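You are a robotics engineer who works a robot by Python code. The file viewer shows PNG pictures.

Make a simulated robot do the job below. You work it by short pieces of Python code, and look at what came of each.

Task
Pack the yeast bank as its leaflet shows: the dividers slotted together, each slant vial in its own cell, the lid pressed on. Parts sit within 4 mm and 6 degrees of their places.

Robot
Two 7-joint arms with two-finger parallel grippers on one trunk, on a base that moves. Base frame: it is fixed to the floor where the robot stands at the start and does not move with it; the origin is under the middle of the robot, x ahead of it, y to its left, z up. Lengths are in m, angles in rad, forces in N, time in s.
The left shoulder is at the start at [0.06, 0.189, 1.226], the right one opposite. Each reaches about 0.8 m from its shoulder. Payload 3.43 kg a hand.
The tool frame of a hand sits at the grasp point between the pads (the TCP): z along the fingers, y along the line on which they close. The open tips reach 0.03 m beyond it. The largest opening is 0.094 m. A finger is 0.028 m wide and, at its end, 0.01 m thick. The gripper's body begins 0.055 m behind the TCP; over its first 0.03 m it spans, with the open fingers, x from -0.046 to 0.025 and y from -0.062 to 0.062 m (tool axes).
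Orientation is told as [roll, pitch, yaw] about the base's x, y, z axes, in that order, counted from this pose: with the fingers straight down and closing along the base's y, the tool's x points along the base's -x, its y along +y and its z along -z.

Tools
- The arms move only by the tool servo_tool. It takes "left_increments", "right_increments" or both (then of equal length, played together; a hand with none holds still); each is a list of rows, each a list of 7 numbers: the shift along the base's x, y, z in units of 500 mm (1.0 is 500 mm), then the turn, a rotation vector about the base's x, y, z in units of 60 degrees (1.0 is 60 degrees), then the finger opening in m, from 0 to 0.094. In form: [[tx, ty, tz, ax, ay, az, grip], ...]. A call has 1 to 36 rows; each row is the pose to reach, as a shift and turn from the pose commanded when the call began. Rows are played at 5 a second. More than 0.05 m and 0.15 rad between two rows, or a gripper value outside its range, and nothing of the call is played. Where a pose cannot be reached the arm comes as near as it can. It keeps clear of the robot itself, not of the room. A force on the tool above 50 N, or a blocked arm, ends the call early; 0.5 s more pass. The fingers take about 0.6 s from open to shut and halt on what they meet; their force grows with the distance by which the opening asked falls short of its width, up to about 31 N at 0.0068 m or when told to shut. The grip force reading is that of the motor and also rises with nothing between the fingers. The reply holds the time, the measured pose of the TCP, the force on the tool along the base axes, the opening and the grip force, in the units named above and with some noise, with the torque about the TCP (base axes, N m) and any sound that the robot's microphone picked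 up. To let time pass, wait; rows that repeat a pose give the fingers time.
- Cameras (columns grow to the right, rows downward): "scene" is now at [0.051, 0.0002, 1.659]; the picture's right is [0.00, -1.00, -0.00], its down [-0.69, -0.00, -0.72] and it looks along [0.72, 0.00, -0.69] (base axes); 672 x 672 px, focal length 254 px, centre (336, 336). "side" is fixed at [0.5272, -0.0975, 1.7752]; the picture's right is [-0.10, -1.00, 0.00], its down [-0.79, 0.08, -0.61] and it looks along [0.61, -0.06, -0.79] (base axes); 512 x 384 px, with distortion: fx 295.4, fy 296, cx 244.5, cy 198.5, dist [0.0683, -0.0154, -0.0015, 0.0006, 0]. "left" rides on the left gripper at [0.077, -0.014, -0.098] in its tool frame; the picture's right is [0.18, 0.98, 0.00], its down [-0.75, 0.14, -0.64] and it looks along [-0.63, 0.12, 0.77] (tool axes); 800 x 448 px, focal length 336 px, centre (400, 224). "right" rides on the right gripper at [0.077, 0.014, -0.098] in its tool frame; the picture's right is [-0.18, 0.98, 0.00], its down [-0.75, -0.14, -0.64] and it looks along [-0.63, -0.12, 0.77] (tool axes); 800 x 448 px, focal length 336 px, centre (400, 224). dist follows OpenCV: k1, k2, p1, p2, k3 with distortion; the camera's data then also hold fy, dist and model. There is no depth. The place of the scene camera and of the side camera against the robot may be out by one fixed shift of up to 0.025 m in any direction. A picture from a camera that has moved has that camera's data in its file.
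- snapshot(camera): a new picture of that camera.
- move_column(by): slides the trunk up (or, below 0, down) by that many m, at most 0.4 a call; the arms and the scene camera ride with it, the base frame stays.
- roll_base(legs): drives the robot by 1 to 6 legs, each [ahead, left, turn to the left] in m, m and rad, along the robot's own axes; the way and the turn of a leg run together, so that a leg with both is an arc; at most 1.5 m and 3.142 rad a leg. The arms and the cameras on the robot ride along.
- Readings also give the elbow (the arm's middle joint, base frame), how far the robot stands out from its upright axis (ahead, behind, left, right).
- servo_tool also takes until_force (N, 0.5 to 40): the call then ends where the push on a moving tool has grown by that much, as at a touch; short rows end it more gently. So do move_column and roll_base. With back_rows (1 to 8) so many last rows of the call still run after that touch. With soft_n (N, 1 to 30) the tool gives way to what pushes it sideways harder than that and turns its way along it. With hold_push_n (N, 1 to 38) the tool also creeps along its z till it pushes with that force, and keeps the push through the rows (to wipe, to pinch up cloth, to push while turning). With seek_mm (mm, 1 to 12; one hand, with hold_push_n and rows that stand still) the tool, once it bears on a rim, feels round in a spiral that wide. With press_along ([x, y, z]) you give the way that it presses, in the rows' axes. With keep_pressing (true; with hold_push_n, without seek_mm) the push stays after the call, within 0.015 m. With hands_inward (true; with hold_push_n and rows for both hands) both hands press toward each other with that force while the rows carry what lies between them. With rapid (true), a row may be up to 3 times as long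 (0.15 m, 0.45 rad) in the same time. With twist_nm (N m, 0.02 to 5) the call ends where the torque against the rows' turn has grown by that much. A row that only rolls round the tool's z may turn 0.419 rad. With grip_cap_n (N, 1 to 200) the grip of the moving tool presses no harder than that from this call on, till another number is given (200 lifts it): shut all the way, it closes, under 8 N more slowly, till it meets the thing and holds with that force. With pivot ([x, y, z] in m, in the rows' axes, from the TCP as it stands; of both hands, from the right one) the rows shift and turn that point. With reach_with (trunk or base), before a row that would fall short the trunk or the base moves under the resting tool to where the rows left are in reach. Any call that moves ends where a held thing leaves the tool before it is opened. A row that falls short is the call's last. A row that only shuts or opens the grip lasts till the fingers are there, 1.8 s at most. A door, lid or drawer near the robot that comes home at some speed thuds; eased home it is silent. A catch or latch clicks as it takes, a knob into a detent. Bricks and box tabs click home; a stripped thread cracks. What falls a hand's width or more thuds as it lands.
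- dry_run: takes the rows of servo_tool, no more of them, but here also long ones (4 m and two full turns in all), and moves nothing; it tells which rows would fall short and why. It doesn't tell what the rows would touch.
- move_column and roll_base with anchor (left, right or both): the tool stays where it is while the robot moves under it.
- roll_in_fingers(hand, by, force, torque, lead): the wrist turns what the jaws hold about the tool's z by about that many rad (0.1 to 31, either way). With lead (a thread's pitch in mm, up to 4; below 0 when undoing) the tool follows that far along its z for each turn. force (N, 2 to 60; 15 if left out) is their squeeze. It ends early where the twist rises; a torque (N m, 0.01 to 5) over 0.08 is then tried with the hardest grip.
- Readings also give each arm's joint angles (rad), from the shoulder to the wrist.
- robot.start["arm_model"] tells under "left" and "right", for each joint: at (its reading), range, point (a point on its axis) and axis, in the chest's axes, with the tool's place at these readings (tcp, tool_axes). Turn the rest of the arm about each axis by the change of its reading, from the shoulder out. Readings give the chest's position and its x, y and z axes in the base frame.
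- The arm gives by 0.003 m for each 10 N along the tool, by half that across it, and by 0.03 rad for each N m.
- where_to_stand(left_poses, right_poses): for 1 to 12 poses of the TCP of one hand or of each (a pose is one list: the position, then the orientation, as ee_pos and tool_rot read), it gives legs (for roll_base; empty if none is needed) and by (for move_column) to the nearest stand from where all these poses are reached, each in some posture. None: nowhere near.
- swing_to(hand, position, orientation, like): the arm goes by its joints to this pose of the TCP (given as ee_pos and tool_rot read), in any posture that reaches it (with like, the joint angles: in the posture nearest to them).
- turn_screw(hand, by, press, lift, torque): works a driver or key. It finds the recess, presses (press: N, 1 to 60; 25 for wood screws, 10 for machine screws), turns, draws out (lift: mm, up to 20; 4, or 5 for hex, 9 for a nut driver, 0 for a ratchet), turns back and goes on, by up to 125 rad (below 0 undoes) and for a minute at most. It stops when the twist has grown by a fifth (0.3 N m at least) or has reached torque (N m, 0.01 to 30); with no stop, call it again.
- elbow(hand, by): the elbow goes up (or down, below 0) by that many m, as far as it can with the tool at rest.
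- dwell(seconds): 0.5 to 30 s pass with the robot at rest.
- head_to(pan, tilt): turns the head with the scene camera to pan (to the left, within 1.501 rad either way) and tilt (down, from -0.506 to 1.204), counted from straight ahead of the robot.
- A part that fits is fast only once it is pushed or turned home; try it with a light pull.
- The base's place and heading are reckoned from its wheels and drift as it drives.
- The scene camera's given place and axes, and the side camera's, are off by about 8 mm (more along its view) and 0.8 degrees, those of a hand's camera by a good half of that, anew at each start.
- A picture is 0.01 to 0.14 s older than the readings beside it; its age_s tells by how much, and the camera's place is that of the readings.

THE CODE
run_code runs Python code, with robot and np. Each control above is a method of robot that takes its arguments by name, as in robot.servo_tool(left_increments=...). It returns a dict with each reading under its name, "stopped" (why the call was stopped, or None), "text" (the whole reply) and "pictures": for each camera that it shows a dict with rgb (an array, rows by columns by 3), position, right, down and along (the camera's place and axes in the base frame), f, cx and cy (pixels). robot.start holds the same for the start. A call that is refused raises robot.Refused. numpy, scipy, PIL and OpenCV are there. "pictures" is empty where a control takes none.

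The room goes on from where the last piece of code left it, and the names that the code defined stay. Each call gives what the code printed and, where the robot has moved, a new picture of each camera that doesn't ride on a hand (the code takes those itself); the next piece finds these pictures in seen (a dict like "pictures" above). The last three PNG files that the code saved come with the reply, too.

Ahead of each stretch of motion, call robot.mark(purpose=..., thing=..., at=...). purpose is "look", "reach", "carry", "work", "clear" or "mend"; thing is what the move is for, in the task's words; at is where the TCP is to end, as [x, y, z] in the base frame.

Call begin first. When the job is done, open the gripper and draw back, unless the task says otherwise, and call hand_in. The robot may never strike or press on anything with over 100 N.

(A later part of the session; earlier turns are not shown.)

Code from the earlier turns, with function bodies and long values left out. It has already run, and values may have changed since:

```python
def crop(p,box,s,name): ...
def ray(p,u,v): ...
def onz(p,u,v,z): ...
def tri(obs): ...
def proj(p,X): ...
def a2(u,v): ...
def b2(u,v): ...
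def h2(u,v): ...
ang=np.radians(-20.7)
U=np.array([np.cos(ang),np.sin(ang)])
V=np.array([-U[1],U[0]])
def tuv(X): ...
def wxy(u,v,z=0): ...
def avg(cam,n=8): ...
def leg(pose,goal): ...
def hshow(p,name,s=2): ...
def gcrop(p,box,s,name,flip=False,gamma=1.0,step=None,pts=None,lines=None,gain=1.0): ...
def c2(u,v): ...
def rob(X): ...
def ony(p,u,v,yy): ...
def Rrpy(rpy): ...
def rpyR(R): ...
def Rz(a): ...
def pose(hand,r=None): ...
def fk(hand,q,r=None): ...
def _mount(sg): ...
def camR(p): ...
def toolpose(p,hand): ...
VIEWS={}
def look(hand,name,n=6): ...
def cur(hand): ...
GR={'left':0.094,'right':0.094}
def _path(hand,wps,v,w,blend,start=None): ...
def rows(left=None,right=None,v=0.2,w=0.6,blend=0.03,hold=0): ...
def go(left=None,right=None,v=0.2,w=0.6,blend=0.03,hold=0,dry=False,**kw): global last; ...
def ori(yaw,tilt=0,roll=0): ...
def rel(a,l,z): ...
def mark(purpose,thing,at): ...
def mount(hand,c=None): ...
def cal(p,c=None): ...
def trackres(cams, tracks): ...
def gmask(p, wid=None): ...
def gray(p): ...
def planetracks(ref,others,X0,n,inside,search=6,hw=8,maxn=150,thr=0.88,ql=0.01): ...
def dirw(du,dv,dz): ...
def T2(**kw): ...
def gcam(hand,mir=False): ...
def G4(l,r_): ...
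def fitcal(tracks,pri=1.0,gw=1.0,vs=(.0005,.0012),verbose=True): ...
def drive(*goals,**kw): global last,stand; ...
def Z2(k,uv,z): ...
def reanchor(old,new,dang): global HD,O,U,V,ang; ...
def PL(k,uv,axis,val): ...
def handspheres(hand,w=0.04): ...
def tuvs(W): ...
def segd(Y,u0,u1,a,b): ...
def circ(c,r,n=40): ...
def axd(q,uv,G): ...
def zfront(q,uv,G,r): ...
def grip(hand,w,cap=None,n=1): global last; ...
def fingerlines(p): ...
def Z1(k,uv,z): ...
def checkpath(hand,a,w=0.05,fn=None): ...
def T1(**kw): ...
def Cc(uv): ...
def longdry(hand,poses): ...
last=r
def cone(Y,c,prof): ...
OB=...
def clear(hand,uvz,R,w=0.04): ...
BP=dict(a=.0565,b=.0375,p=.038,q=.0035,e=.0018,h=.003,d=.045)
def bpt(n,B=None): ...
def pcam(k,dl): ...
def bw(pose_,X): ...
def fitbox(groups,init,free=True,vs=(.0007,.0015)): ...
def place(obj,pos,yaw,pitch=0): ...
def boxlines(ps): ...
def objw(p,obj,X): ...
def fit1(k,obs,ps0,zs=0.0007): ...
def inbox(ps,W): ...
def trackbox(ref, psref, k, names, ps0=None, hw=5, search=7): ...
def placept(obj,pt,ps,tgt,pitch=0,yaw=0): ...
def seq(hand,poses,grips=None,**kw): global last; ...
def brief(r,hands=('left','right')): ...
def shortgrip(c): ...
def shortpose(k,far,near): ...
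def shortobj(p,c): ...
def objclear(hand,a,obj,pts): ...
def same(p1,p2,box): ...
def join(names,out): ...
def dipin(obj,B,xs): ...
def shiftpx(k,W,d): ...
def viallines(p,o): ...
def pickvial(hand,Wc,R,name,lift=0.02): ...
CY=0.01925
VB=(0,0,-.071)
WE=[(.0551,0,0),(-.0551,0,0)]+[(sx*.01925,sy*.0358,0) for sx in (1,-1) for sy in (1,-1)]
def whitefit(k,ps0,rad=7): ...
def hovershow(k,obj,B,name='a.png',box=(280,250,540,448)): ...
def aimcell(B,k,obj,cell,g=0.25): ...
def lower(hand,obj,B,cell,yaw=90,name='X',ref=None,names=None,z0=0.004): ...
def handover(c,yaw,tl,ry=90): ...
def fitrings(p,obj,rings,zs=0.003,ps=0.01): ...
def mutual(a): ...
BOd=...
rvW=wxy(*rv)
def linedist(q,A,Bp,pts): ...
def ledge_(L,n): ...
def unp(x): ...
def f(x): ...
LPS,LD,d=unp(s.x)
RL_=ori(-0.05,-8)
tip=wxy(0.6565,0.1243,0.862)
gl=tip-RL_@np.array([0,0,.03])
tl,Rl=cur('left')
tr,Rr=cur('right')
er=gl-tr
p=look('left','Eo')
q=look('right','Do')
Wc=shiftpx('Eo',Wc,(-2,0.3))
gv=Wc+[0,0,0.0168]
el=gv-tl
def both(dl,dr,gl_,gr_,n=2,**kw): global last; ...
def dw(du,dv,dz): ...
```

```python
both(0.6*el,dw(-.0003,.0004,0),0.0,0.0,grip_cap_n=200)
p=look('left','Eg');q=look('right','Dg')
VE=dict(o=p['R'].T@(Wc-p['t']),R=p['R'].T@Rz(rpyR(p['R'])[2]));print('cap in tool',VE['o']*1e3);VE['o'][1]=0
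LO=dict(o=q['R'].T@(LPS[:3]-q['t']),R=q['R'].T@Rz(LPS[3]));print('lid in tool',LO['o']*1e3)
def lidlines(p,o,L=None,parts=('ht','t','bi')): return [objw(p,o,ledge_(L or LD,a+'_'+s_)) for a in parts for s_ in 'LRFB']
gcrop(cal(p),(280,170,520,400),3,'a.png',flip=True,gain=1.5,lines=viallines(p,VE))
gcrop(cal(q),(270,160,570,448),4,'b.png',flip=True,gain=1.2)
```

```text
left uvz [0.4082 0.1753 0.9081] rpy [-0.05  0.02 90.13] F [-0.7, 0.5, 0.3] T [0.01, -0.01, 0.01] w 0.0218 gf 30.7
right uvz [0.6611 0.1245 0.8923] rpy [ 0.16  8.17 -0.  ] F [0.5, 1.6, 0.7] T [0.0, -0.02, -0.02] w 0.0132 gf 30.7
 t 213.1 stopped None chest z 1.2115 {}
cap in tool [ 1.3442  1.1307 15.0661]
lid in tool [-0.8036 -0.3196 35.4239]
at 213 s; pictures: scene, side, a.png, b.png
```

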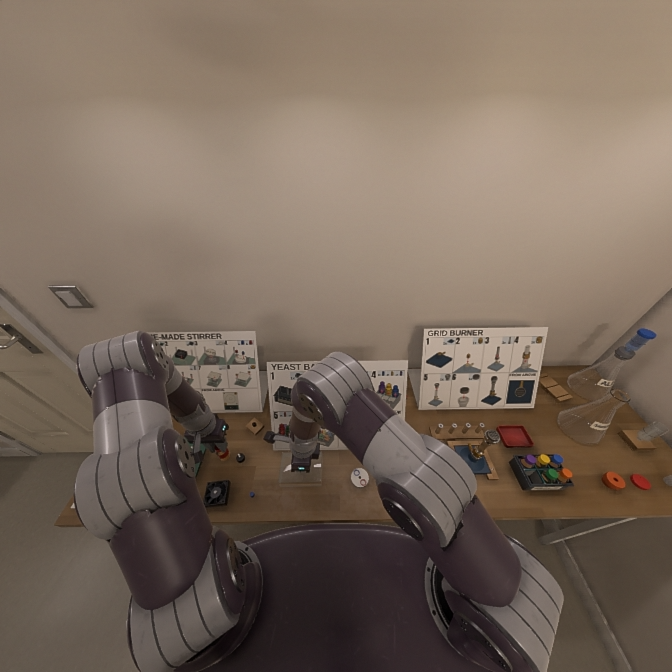

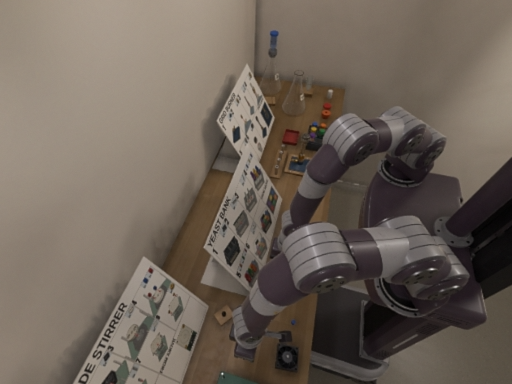

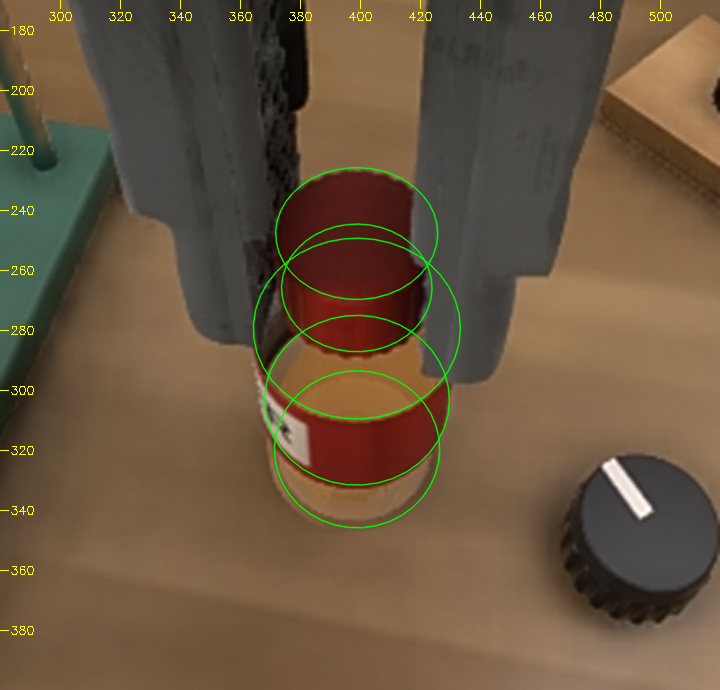

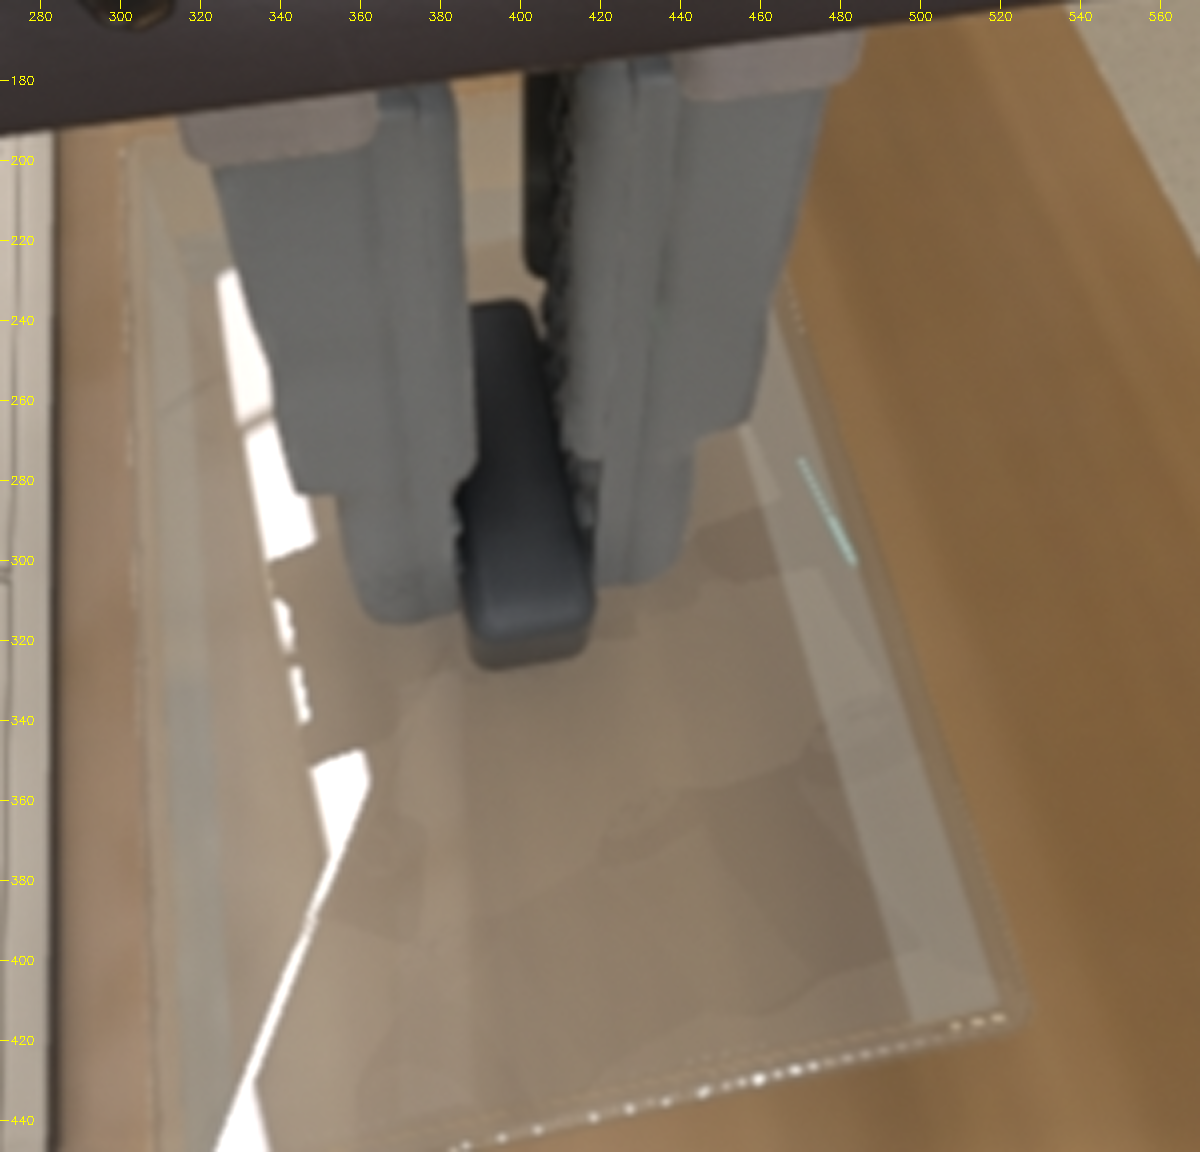

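```python
tl,Rl=cur('left');tr,Rr=cur('right')
CL=rel(0.305,0.08,1.115);CR=rel(0.31,-0.23,1.10)
print(tuv(CL),tuv(CR))
pl=[(tl+[0,0,0.06],Rl),(CL,ori(89.1))];pr=[(tr+dw(0,-.003,0.06),Rr),(CR,ori(-0.9,-8))]
a=rows(pl,pr,v=0.15)
go(left=pl,right=pr,v=0.15,dry=True)
LPTS=[(sx*.062,sy*.0425,z) for sx in (-1,0,1) for sy in (-1,0,1) for z in (0,-.037)]
print(checkpath('left',a,.022),checkpath('right',a,.014),objclear('right',a,LO,LPTS),mutual(a))
print(last['text'])
for k in ['Ob','Od','Gb','Gd','Lg','Lh','Lc','LB']:
    p=VIEWS[k];print(k,p['hand'],tuv(p['t']),np.degrees(rpyR(p['R'])-[0,0,ang]))
```

```text
[0.6974 0.0936 1.115 ] [1.0074 0.0937 1.1   ]
17 rows every row is in reach
{'wall': 0.305, 'wall2': 1.09, 'l2': 0.097, 'l3': 0.46, 'saison': 0.825, 'ale': 0.995, 'burner': 0.442, 'tube': 1.002} {'wall': 0.351, 'wall2': 0.762, 'l2': 0.059, 'l3': 0.305, 'saison': 0.522, 'ale': 0.697, 'burner': 0.159, 'tube': 0.7} {'saison': 0.496, 'ale': 0.677, 'burner': 0.096, 'tube': 0.663} [0.107 0.107 0.11  0.116 0.12  0.124 0.128 0.132 0.137 0.141 0.145 0.149 0.153 0.156 0.16  0.162 0.163]
time_s: 213.1
left_ee_pos: [0.7371, -0.0895, 0.9085]
left_tool_rot: [-0.004, 0.002, 1.148]
left_contact_force: [-0.7, 0.5, 0.3]
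left_torque: [0.01, -0.01, 0.01]
left_gripper_width: 0.0218
left_finger_force: 30.7
left_joint angles: [0.511, 0.74, 0.37, 1.777, 0.003, 0.255, -0.499]
left_elbow: [0.7414, -0.1921, 1.3692]
right_ee_pos: [0.9471, -0.2389, 0.8936]
right_tool_rot: [0.003, 0.145, -0.425]
right_contact_force: [0.5, 1.6, 0.7]
right_torque: [0.0, -0.02, -0.02]
right_gripper_width: 0.0132
right_finger_force: 30.7
right_joint angles: [-0.785, 0.932, 0.161, 1.792, 0.593, 0.182, 1.761]
right_elbow: [1.0102, -0.3502, 1.3493]
left joints allow a turn about the tool's z of: [2.443, -3.491]
right joints allow a turn about the tool's z of: [1.222, -5.061]
trunk travel left (down, up): [-0.784, 0.206]
robot x, y, heading: [0.9091, -0.5924, 1.128]
stands out: [0.433, 0.253, 0.42, 0.28]
chest position: [0.9079, -0.5899, 1.2115]
chest axes: [[0.4272, 0.9042, -0.0017], [-0.9042, 0.4272, -0.0016], [-0.0007, 0.0022, 1.0]]
head pan, tilt: [0.003, 0.763]
Ob left [1.3894 0.0815 0.9619] [0.0754 0.1172 8.2874]
Od left [1.3885 0.0806 0.9134] [-0.1179  0.1323  8.7677]
Gb right [1.3492 0.0777 0.9644] [-0.1184  0.0512 62.4805]
Gd right [1.3488 0.0808 0.9134] [ 0.1396 -0.2383 62.6159]
Lg left [1.1188 0.0952 1.1398] [ -0.1953 -19.9587  74.4991]
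Lh left [1.326  0.1175 0.9978] [ -0.2897 -49.9675  22.2031]
Lc left [1.3259 0.1173 0.998 ] [ -0.2802 -49.9727  22.1962]
LB left [1.1101 0.1123 1.0596] [ 0.0204  0.1187 99.7515]
at 213 s; pictures: scene, side
```

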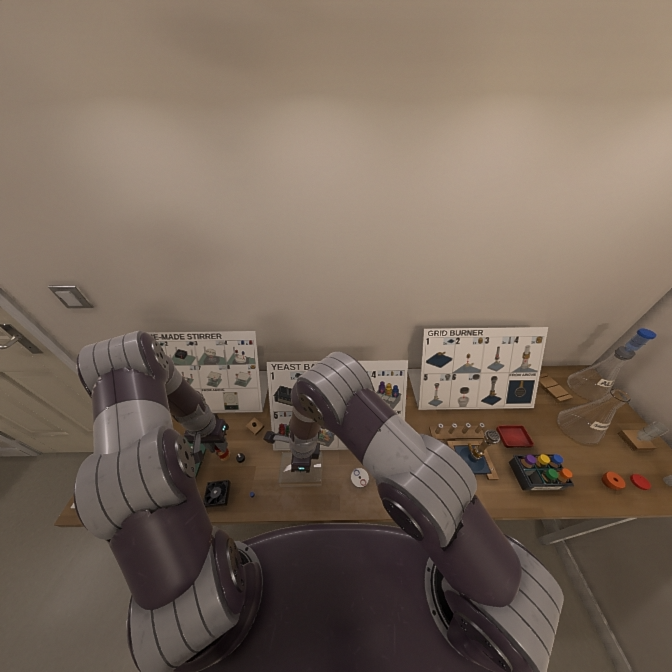

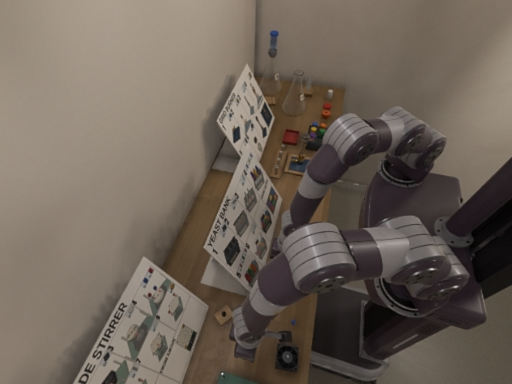

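```python
mark('carry','red slant vial and lid',CL)
go(left=pl,right=pr,v=0.14)
p=look('left','El');q=look('right','Dl')
gcrop(cal(p),(280,170,520,400),3,'a.png',flip=True,gain=1.5,lines=viallines(p,VE))
gcrop(cal(q),(270,160,570,448),4,'b.png',flip=True,gain=1.2,lines=lidlines(q,LO))
print(last['stands out'],tuv(last['left_elbow']),tuv(last['right_elbow']))
```

```text
left uvz [0.6944 0.0916 1.116 ] rpy [ 0.1  -0.09 89.16] F [0.1, 0.4, 0.1] T [0.0, -0.01, 0.02] w 0.0218 gf 30.9
right uvz [1.0064 0.0934 1.1   ] rpy [-0.11  7.87 -0.98] F [-0.2, 0.3, -1.4] T [-0.02, -0.04, -0.01] w 0.0132 gf 30.5
 t 217.9 stopped None chest z 1.2111 {}
[0.363, 0.253, 0.275, 0.311] [ 0.6137 -0.0855  1.5165] [ 0.9869 -0.0706  1.5137]
at 218 s; pictures: scene, side, a.png, b.png
```

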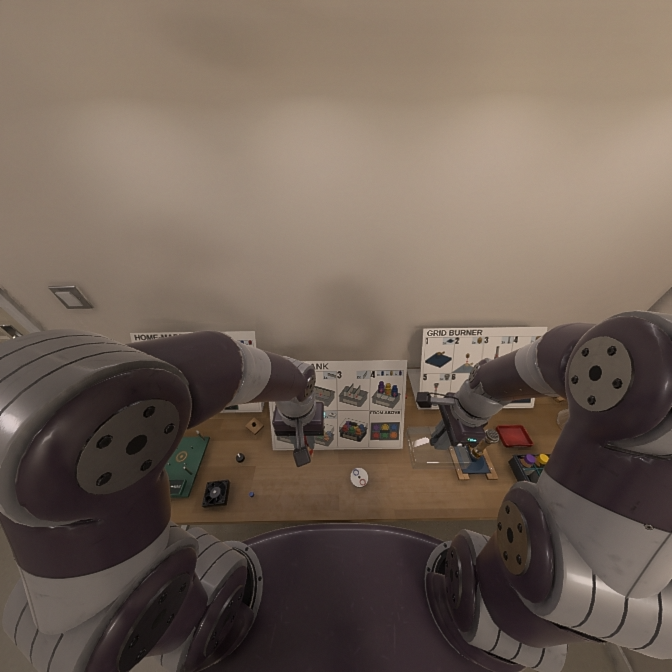

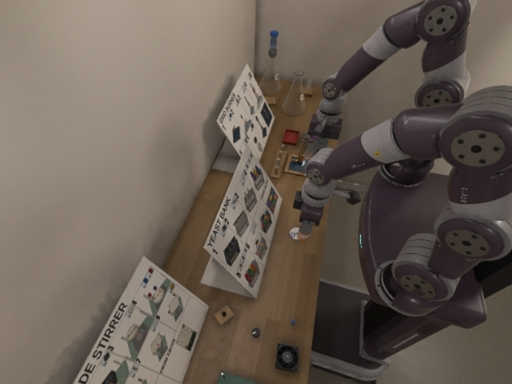

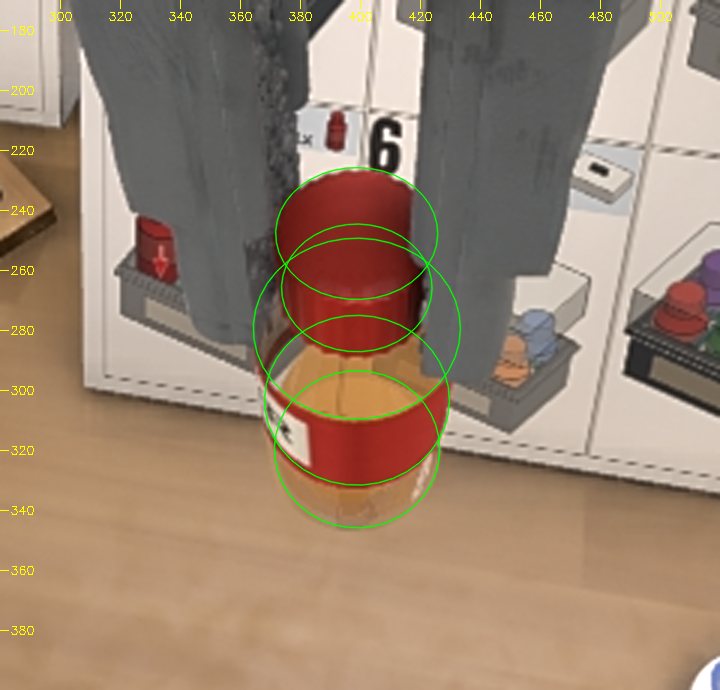

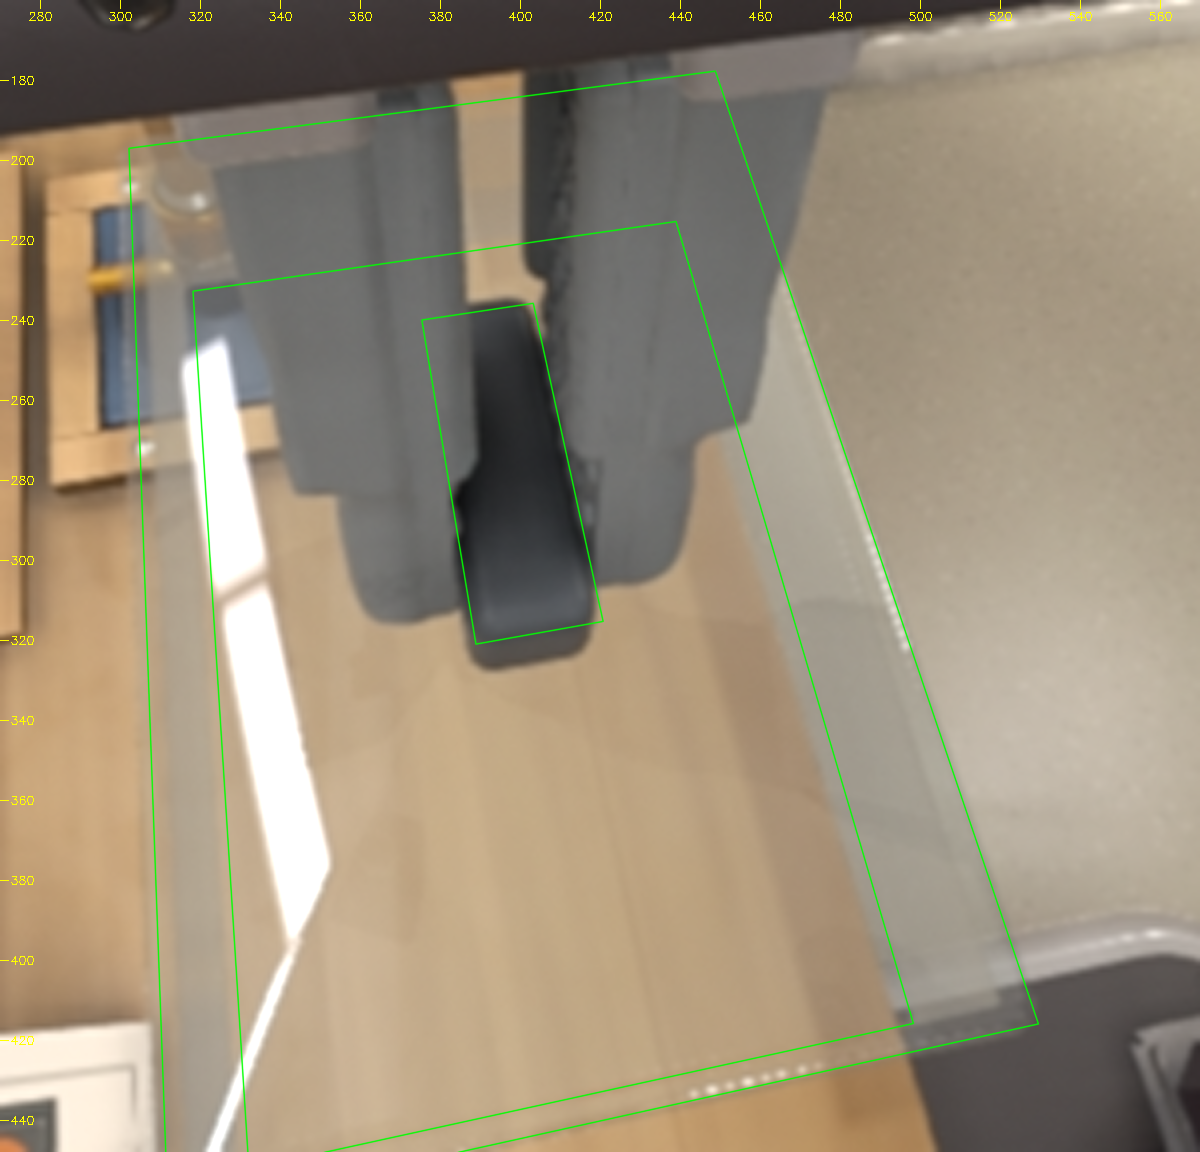

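```python
mark('carry','red slant vial and lid',wxy(1.26,0.085,1.115))
drive((1.34,-0.22,0))
p=look('left','LD');q=look('right','RD')
hshow(p,'a.png');hshow(q,'b.png')
```

```text
robot [ 1.3279 -0.2209  0.    ] -0.2901071345992273
left uvz [1.2448 0.0833 1.1158] rpy [-0.   -0.12 89.86] F [-0.5, -0.5, -1.4] T [0.0, -0.01, -0.01] w 0.0218 gf 31.0
right uvz [1.5571 0.0885 1.0991] rpy [-0.13  7.87 -0.18] F [0.2, 0.2, -1.3] T [0.0, 0.02, 0.01] w 0.0132 gf 31.3
 t 221.3 stopped None chest z 1.2112 {}
at 221 s; pictures: scene, side, a.png, b.png
```

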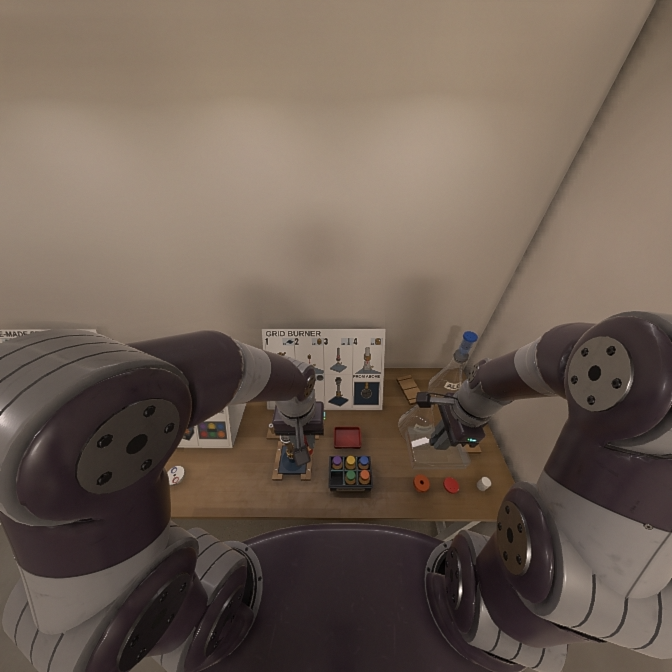

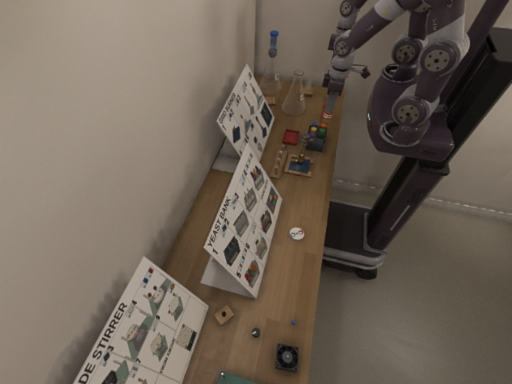

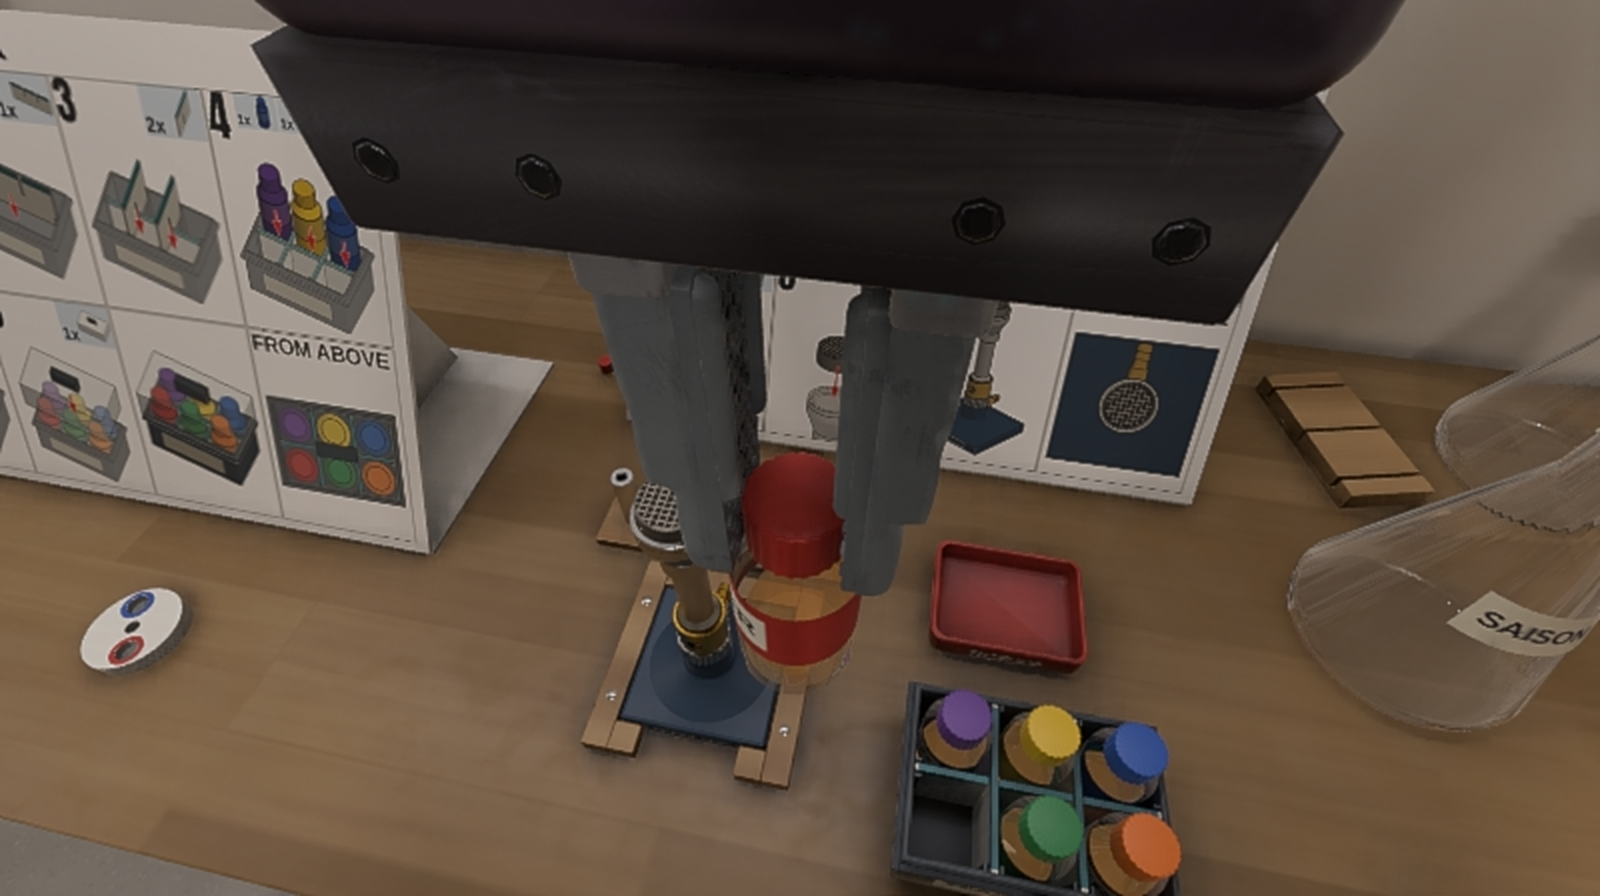

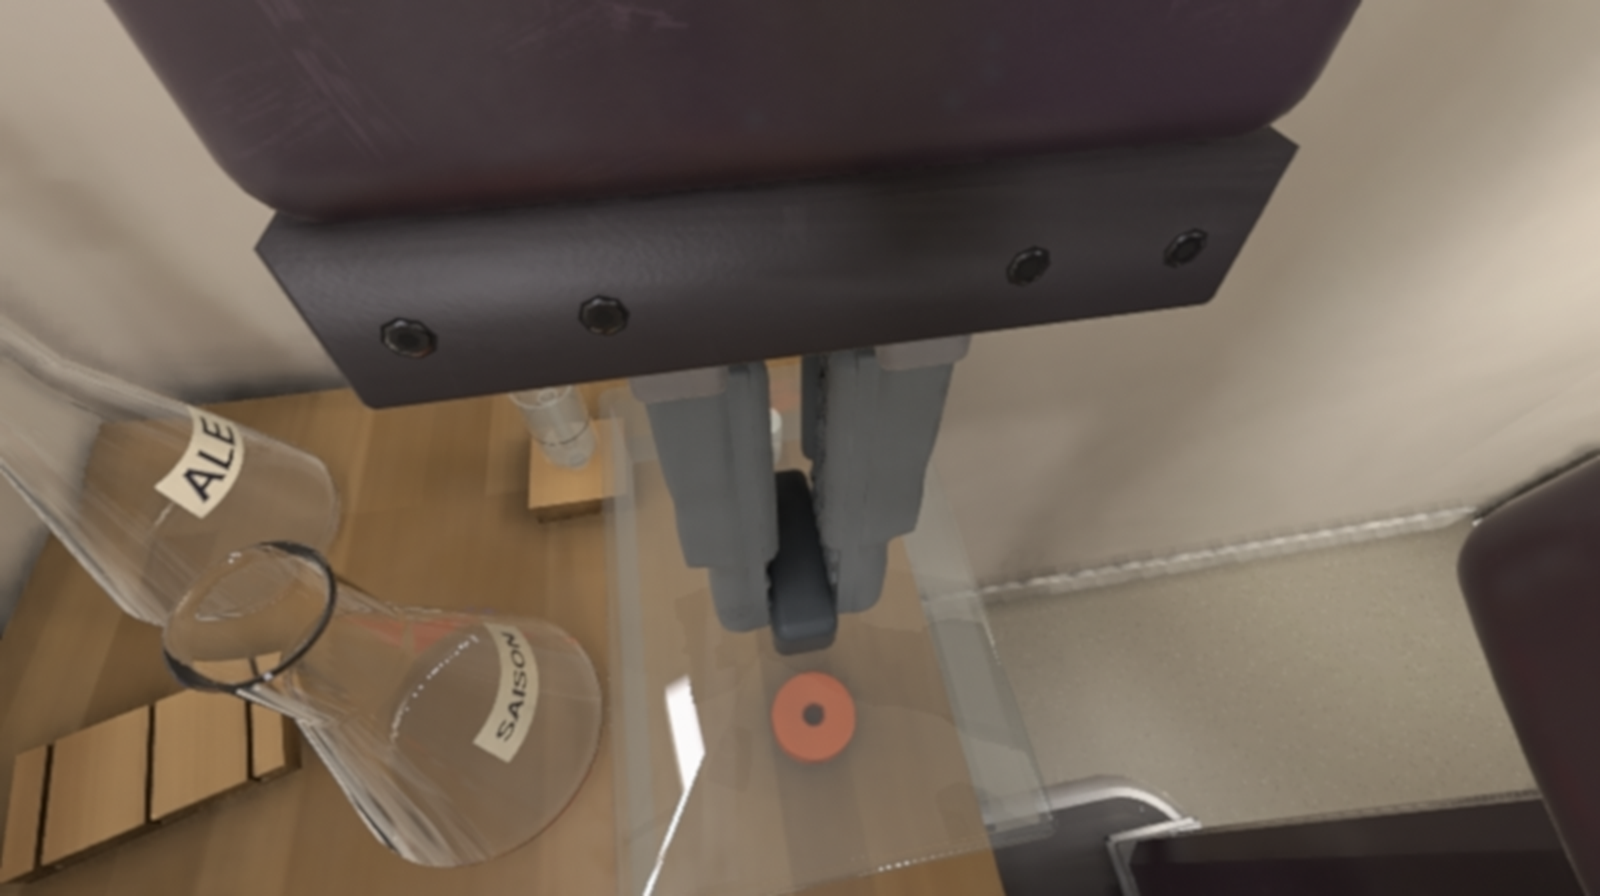

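```python
gcrop(cal(VIEWS['LD']),(440,330,600,448),8,'a.png',flip=True,gain=1.8,gamma=0.8)
```

```text
at 221 s; pictures: a.png
```

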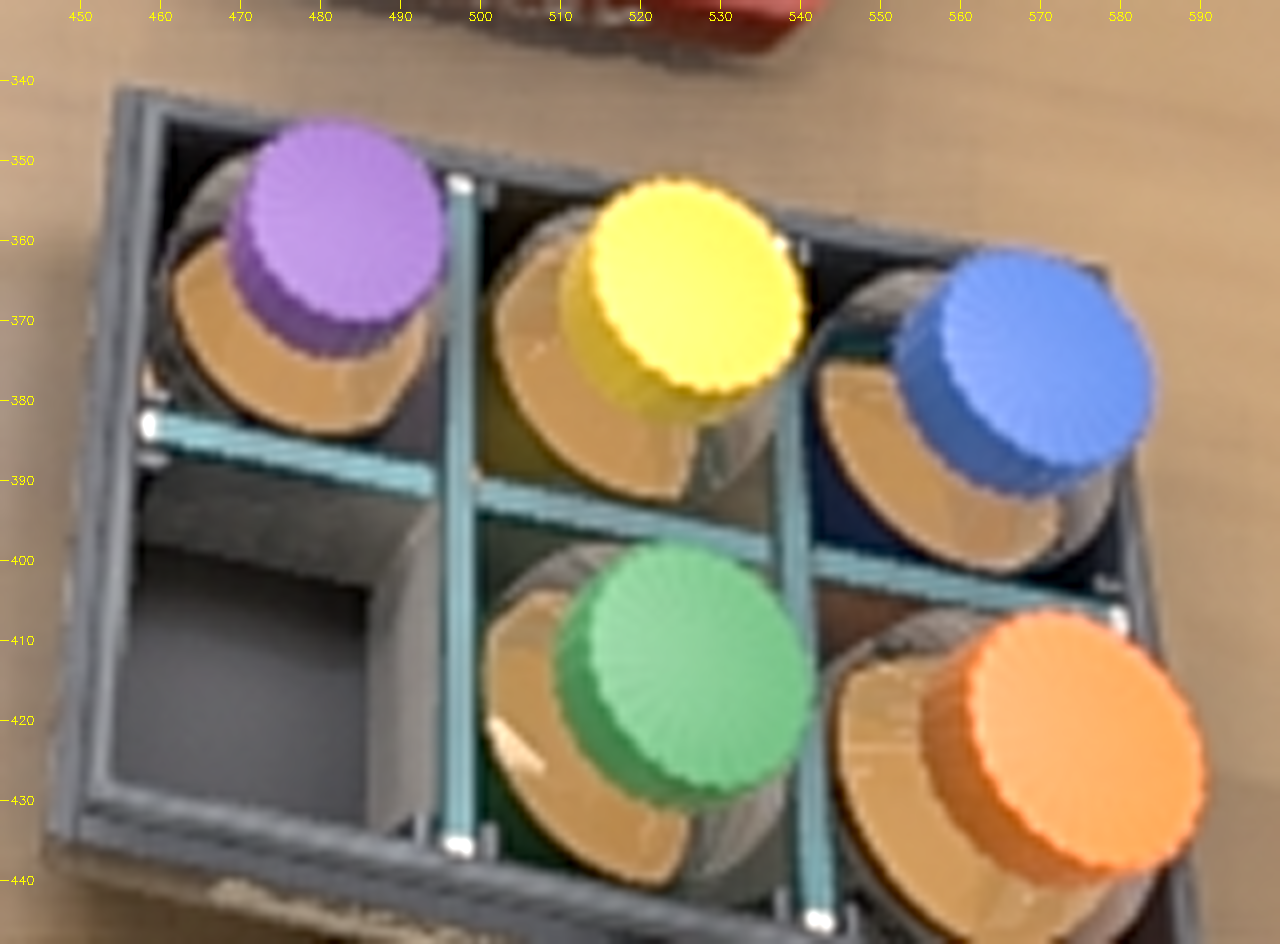

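```python
obs={WE[1]:(458.6,383.2),WE[0]:(579.6,407.5),WE[4]:(497.5,353),WE[5]:(497.2,435.7),WE[3]:(542.4,445),WE[2]:(537.3,360.5),'rimLB':(460.5,345),'rimLF':(453.3,428.3)}
BD=fit1('LD',obs,BOd); BD2=fit1('LD',obs,BOd,zs=0.01)
print('burner top',Z2('LD',(662,507),0.997))
cell=(-BP['p'],-CY)
h0,R0_=placept(VE,VB,BD,(*cell,0.045),0,90);h1,R1_=placept(VE,VB,BD,(*cell,0.008),0,90)
print(tuv(h0),tuv(h1),np.degrees(rpyR(R1_)-[0,0,ang]))
tl,Rl=cur('left')
pl=[(h0+[0,0,.03],R0_),(h1,R1_)]
a=rows(pl,None,v=.12);print(checkpath('left',a,.022),objclear('left',a,VE,circ((0,0,-.071),.0165)))
go(left=pl,v=.12,dry=True)
```

```text
box [1.3548 0.0973 0.8716] yaw -0.41 rms px 0.42
box [1.3544 0.0968 0.8733] yaw -0.39 rms px 0.37
burner top [1.1796 0.14   0.997 ]
[1.3162 0.0797 1.0026] [1.3162 0.0797 0.9656] [-0.0499  0.0155 89.5854]
{'wall': 0.397, 'wall2': 0.472, 'l2': 0.326, 'l3': 0.254, 'saison': 0.227, 'ale': 0.438, 'burner': 0.085, 'tube': 0.373} {'saison': 0.237, 'ale': 0.448, 'burner': 0.071, 'tube': 0.402}
10 rows every row is in reach
at 221 s; pictures: scene, side
```

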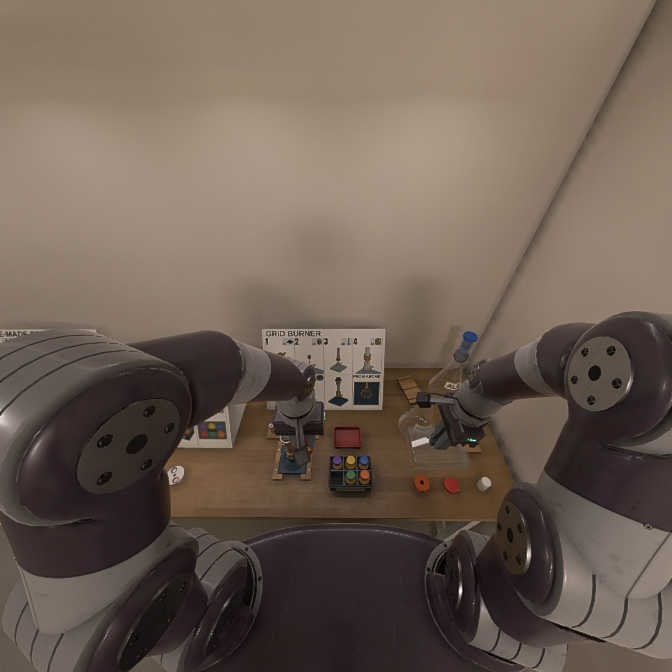

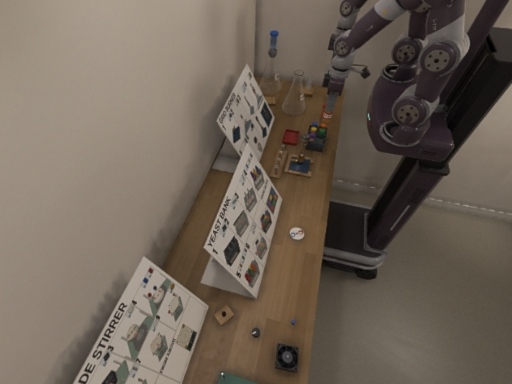

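```python
mark('carry','red slant vial',placept(VE,VB,BD,(*cell,-.044),0,90)[0])
h1,R1_=placept(VE,VB,BD,(*cell,0.006),0,90)
go(left=[(h0+[0,0,.03],R0_),(h1,R1_)],v=.12)
p=look('left','Eb')
def boxlines(ps):
    a,b=BP['a'],BP['b'];P=BP['p']/2
    return [bw(ps,[(-a,-b,0),(a,-b,0),(a,b,0),(-a,b,0),(-a,-b,0)]),bw(ps,[(-a,0,0),(a,0,0)]),bw(ps,[(-P,-b,0),(-P,b,0)]),bw(ps,[(P,-b,0),(P,b,0)])]
gcrop(cal(p),(330,230,590,420),5,'a.png',flip=True,gain=1.8,gamma=0.8)
gcrop(cal(p),(330,230,590,420),5,'b.png',flip=True,gain=1.8,gamma=0.8,lines=boxlines(BD)+viallines(p,VE))
print(inbox(BD,objw(p,VE,VB))*1e3)
BE=whitefit('Eb',BD)
```

```text
left uvz [1.3191 0.0798 0.9639] rpy [ 0.2  -0.08 89.83] F [-0.1, -0.2, -0.1] T [0.03, 0.0, -0.03] w 0.0218 gf 31.3
 t 223.6 stopped None chest z 1.2108 {}
[[-35.9363 -18.9956   6.2063]]
white 3
box [1.3568 0.0972 0.8716] yaw -0.55 rms px 0.27
at 224 s; pictures: scene, side, a.png, b.png
```

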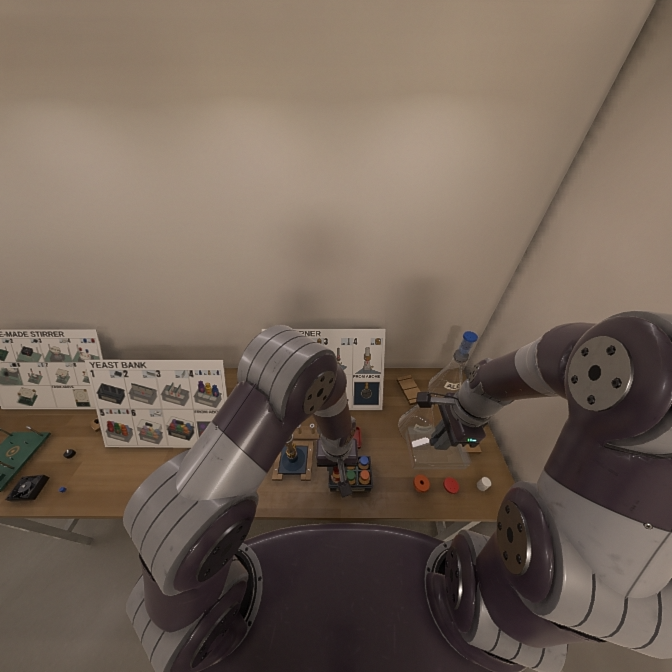

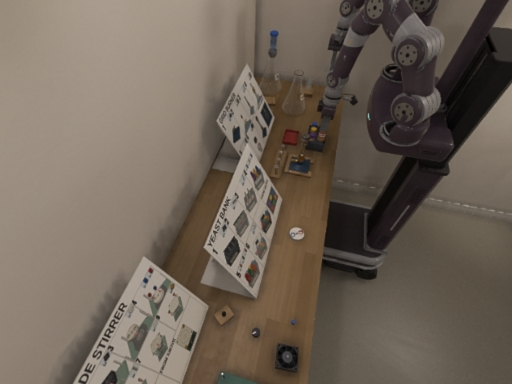

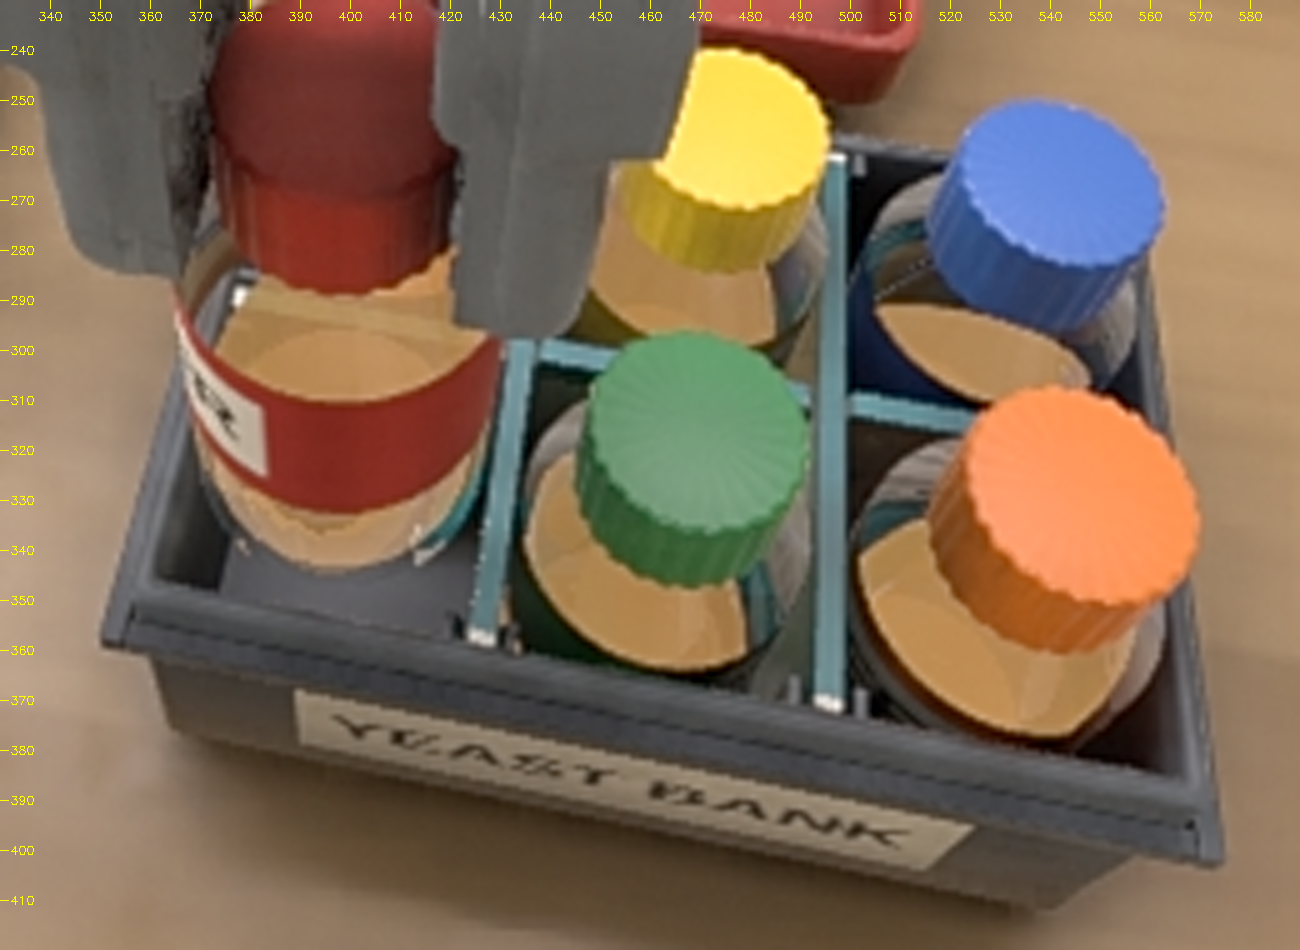

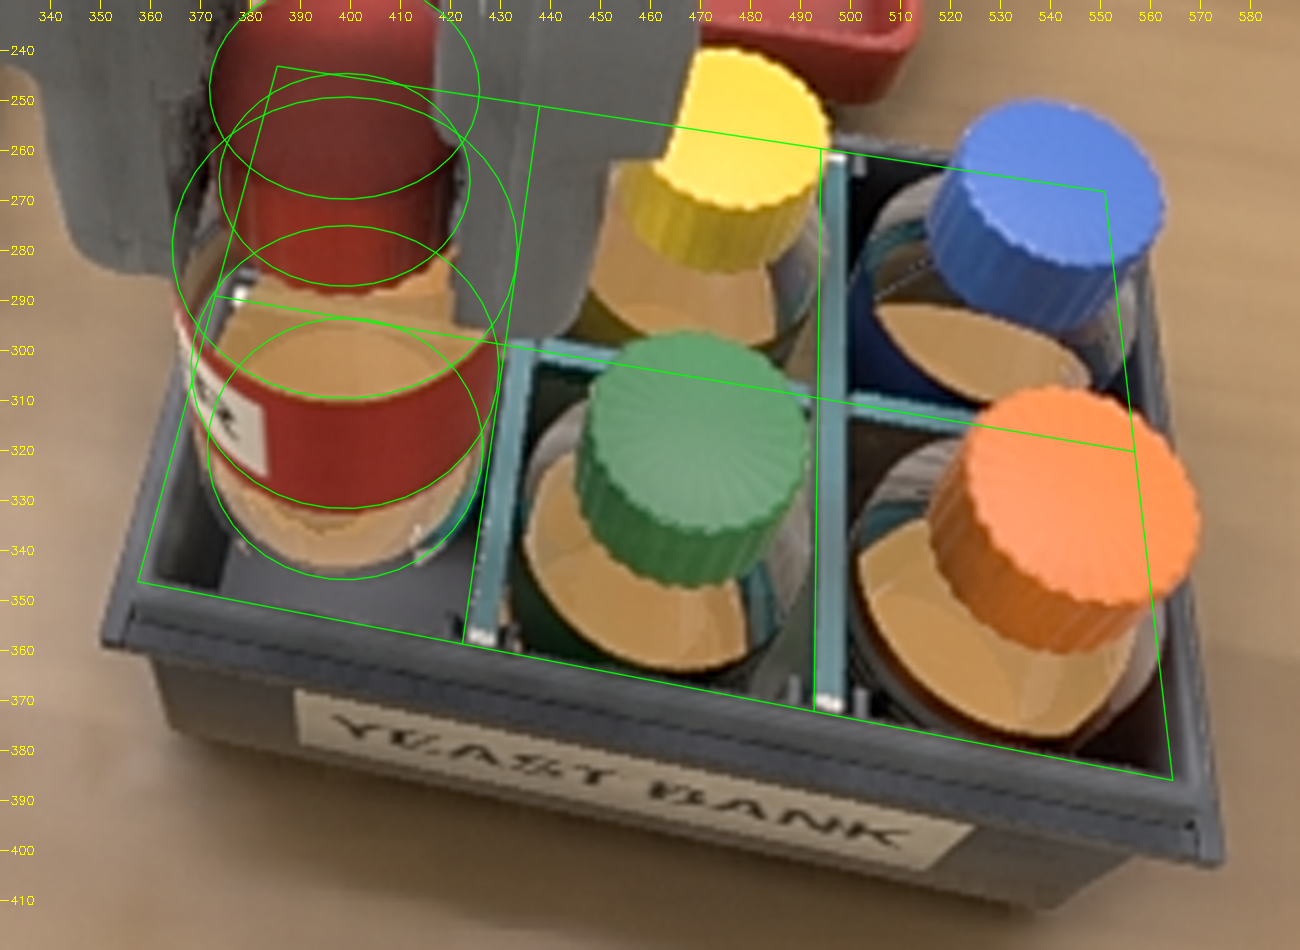

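```python
obs={WE[1]:(378,289.2),WE[5]:(426.2,357.2),WE[3]:(495.6,370.5),WE[2]:(497.5,262),'rimLF':(361,346.5),'rimRF':(567.5,386)}
BE=fit1('Eb',obs,BE);print(inbox(BE,objw(VIEWS['Eb'],VE,VB))*1e3)
c2=aimcell(BE,'Eb',VE,cell,0.4)
Bn,b=lower('left',VE,BE,c2,yaw=90,name='E',ref='Eb',names=[WE[5],WE[3],'rimLF','rimRF','F0','F1','F2'],z0=.001)
p=VIEWS['Ed'];gcrop(cal(p),(300,150,640,420),4,'a.png',flip=True,gain=1.8,gamma=0.8,lines=boxlines(Bn)+viallines(p,VE))
```

```text
box [1.3567 0.0976 0.8711] yaw -0.58 rms px 0.39
[[-37.7407 -19.3969   6.6684]]
left uvz [1.3163 0.0808 0.9125] rpy [-0.21  0.12 89.21] F [-0.1, -0.4, -0.6] T [0.0, -0.02, 0.01] w 0.0218 gf 30.8
 t 226.9 stopped stopped in row 14 (left hand): the force on the tool changed by as much as was asked; the commanded pose now lies on the row's line, as far along as the tool got chest z 1.2108 {}
6 of 7
box [1.356  0.0983 0.8714] yaw -0.37 rms px 0.16
bottom in box mm [-39.319  -19.3079 -44.9282]
at 227 s; pictures: scene, side, a.png
```

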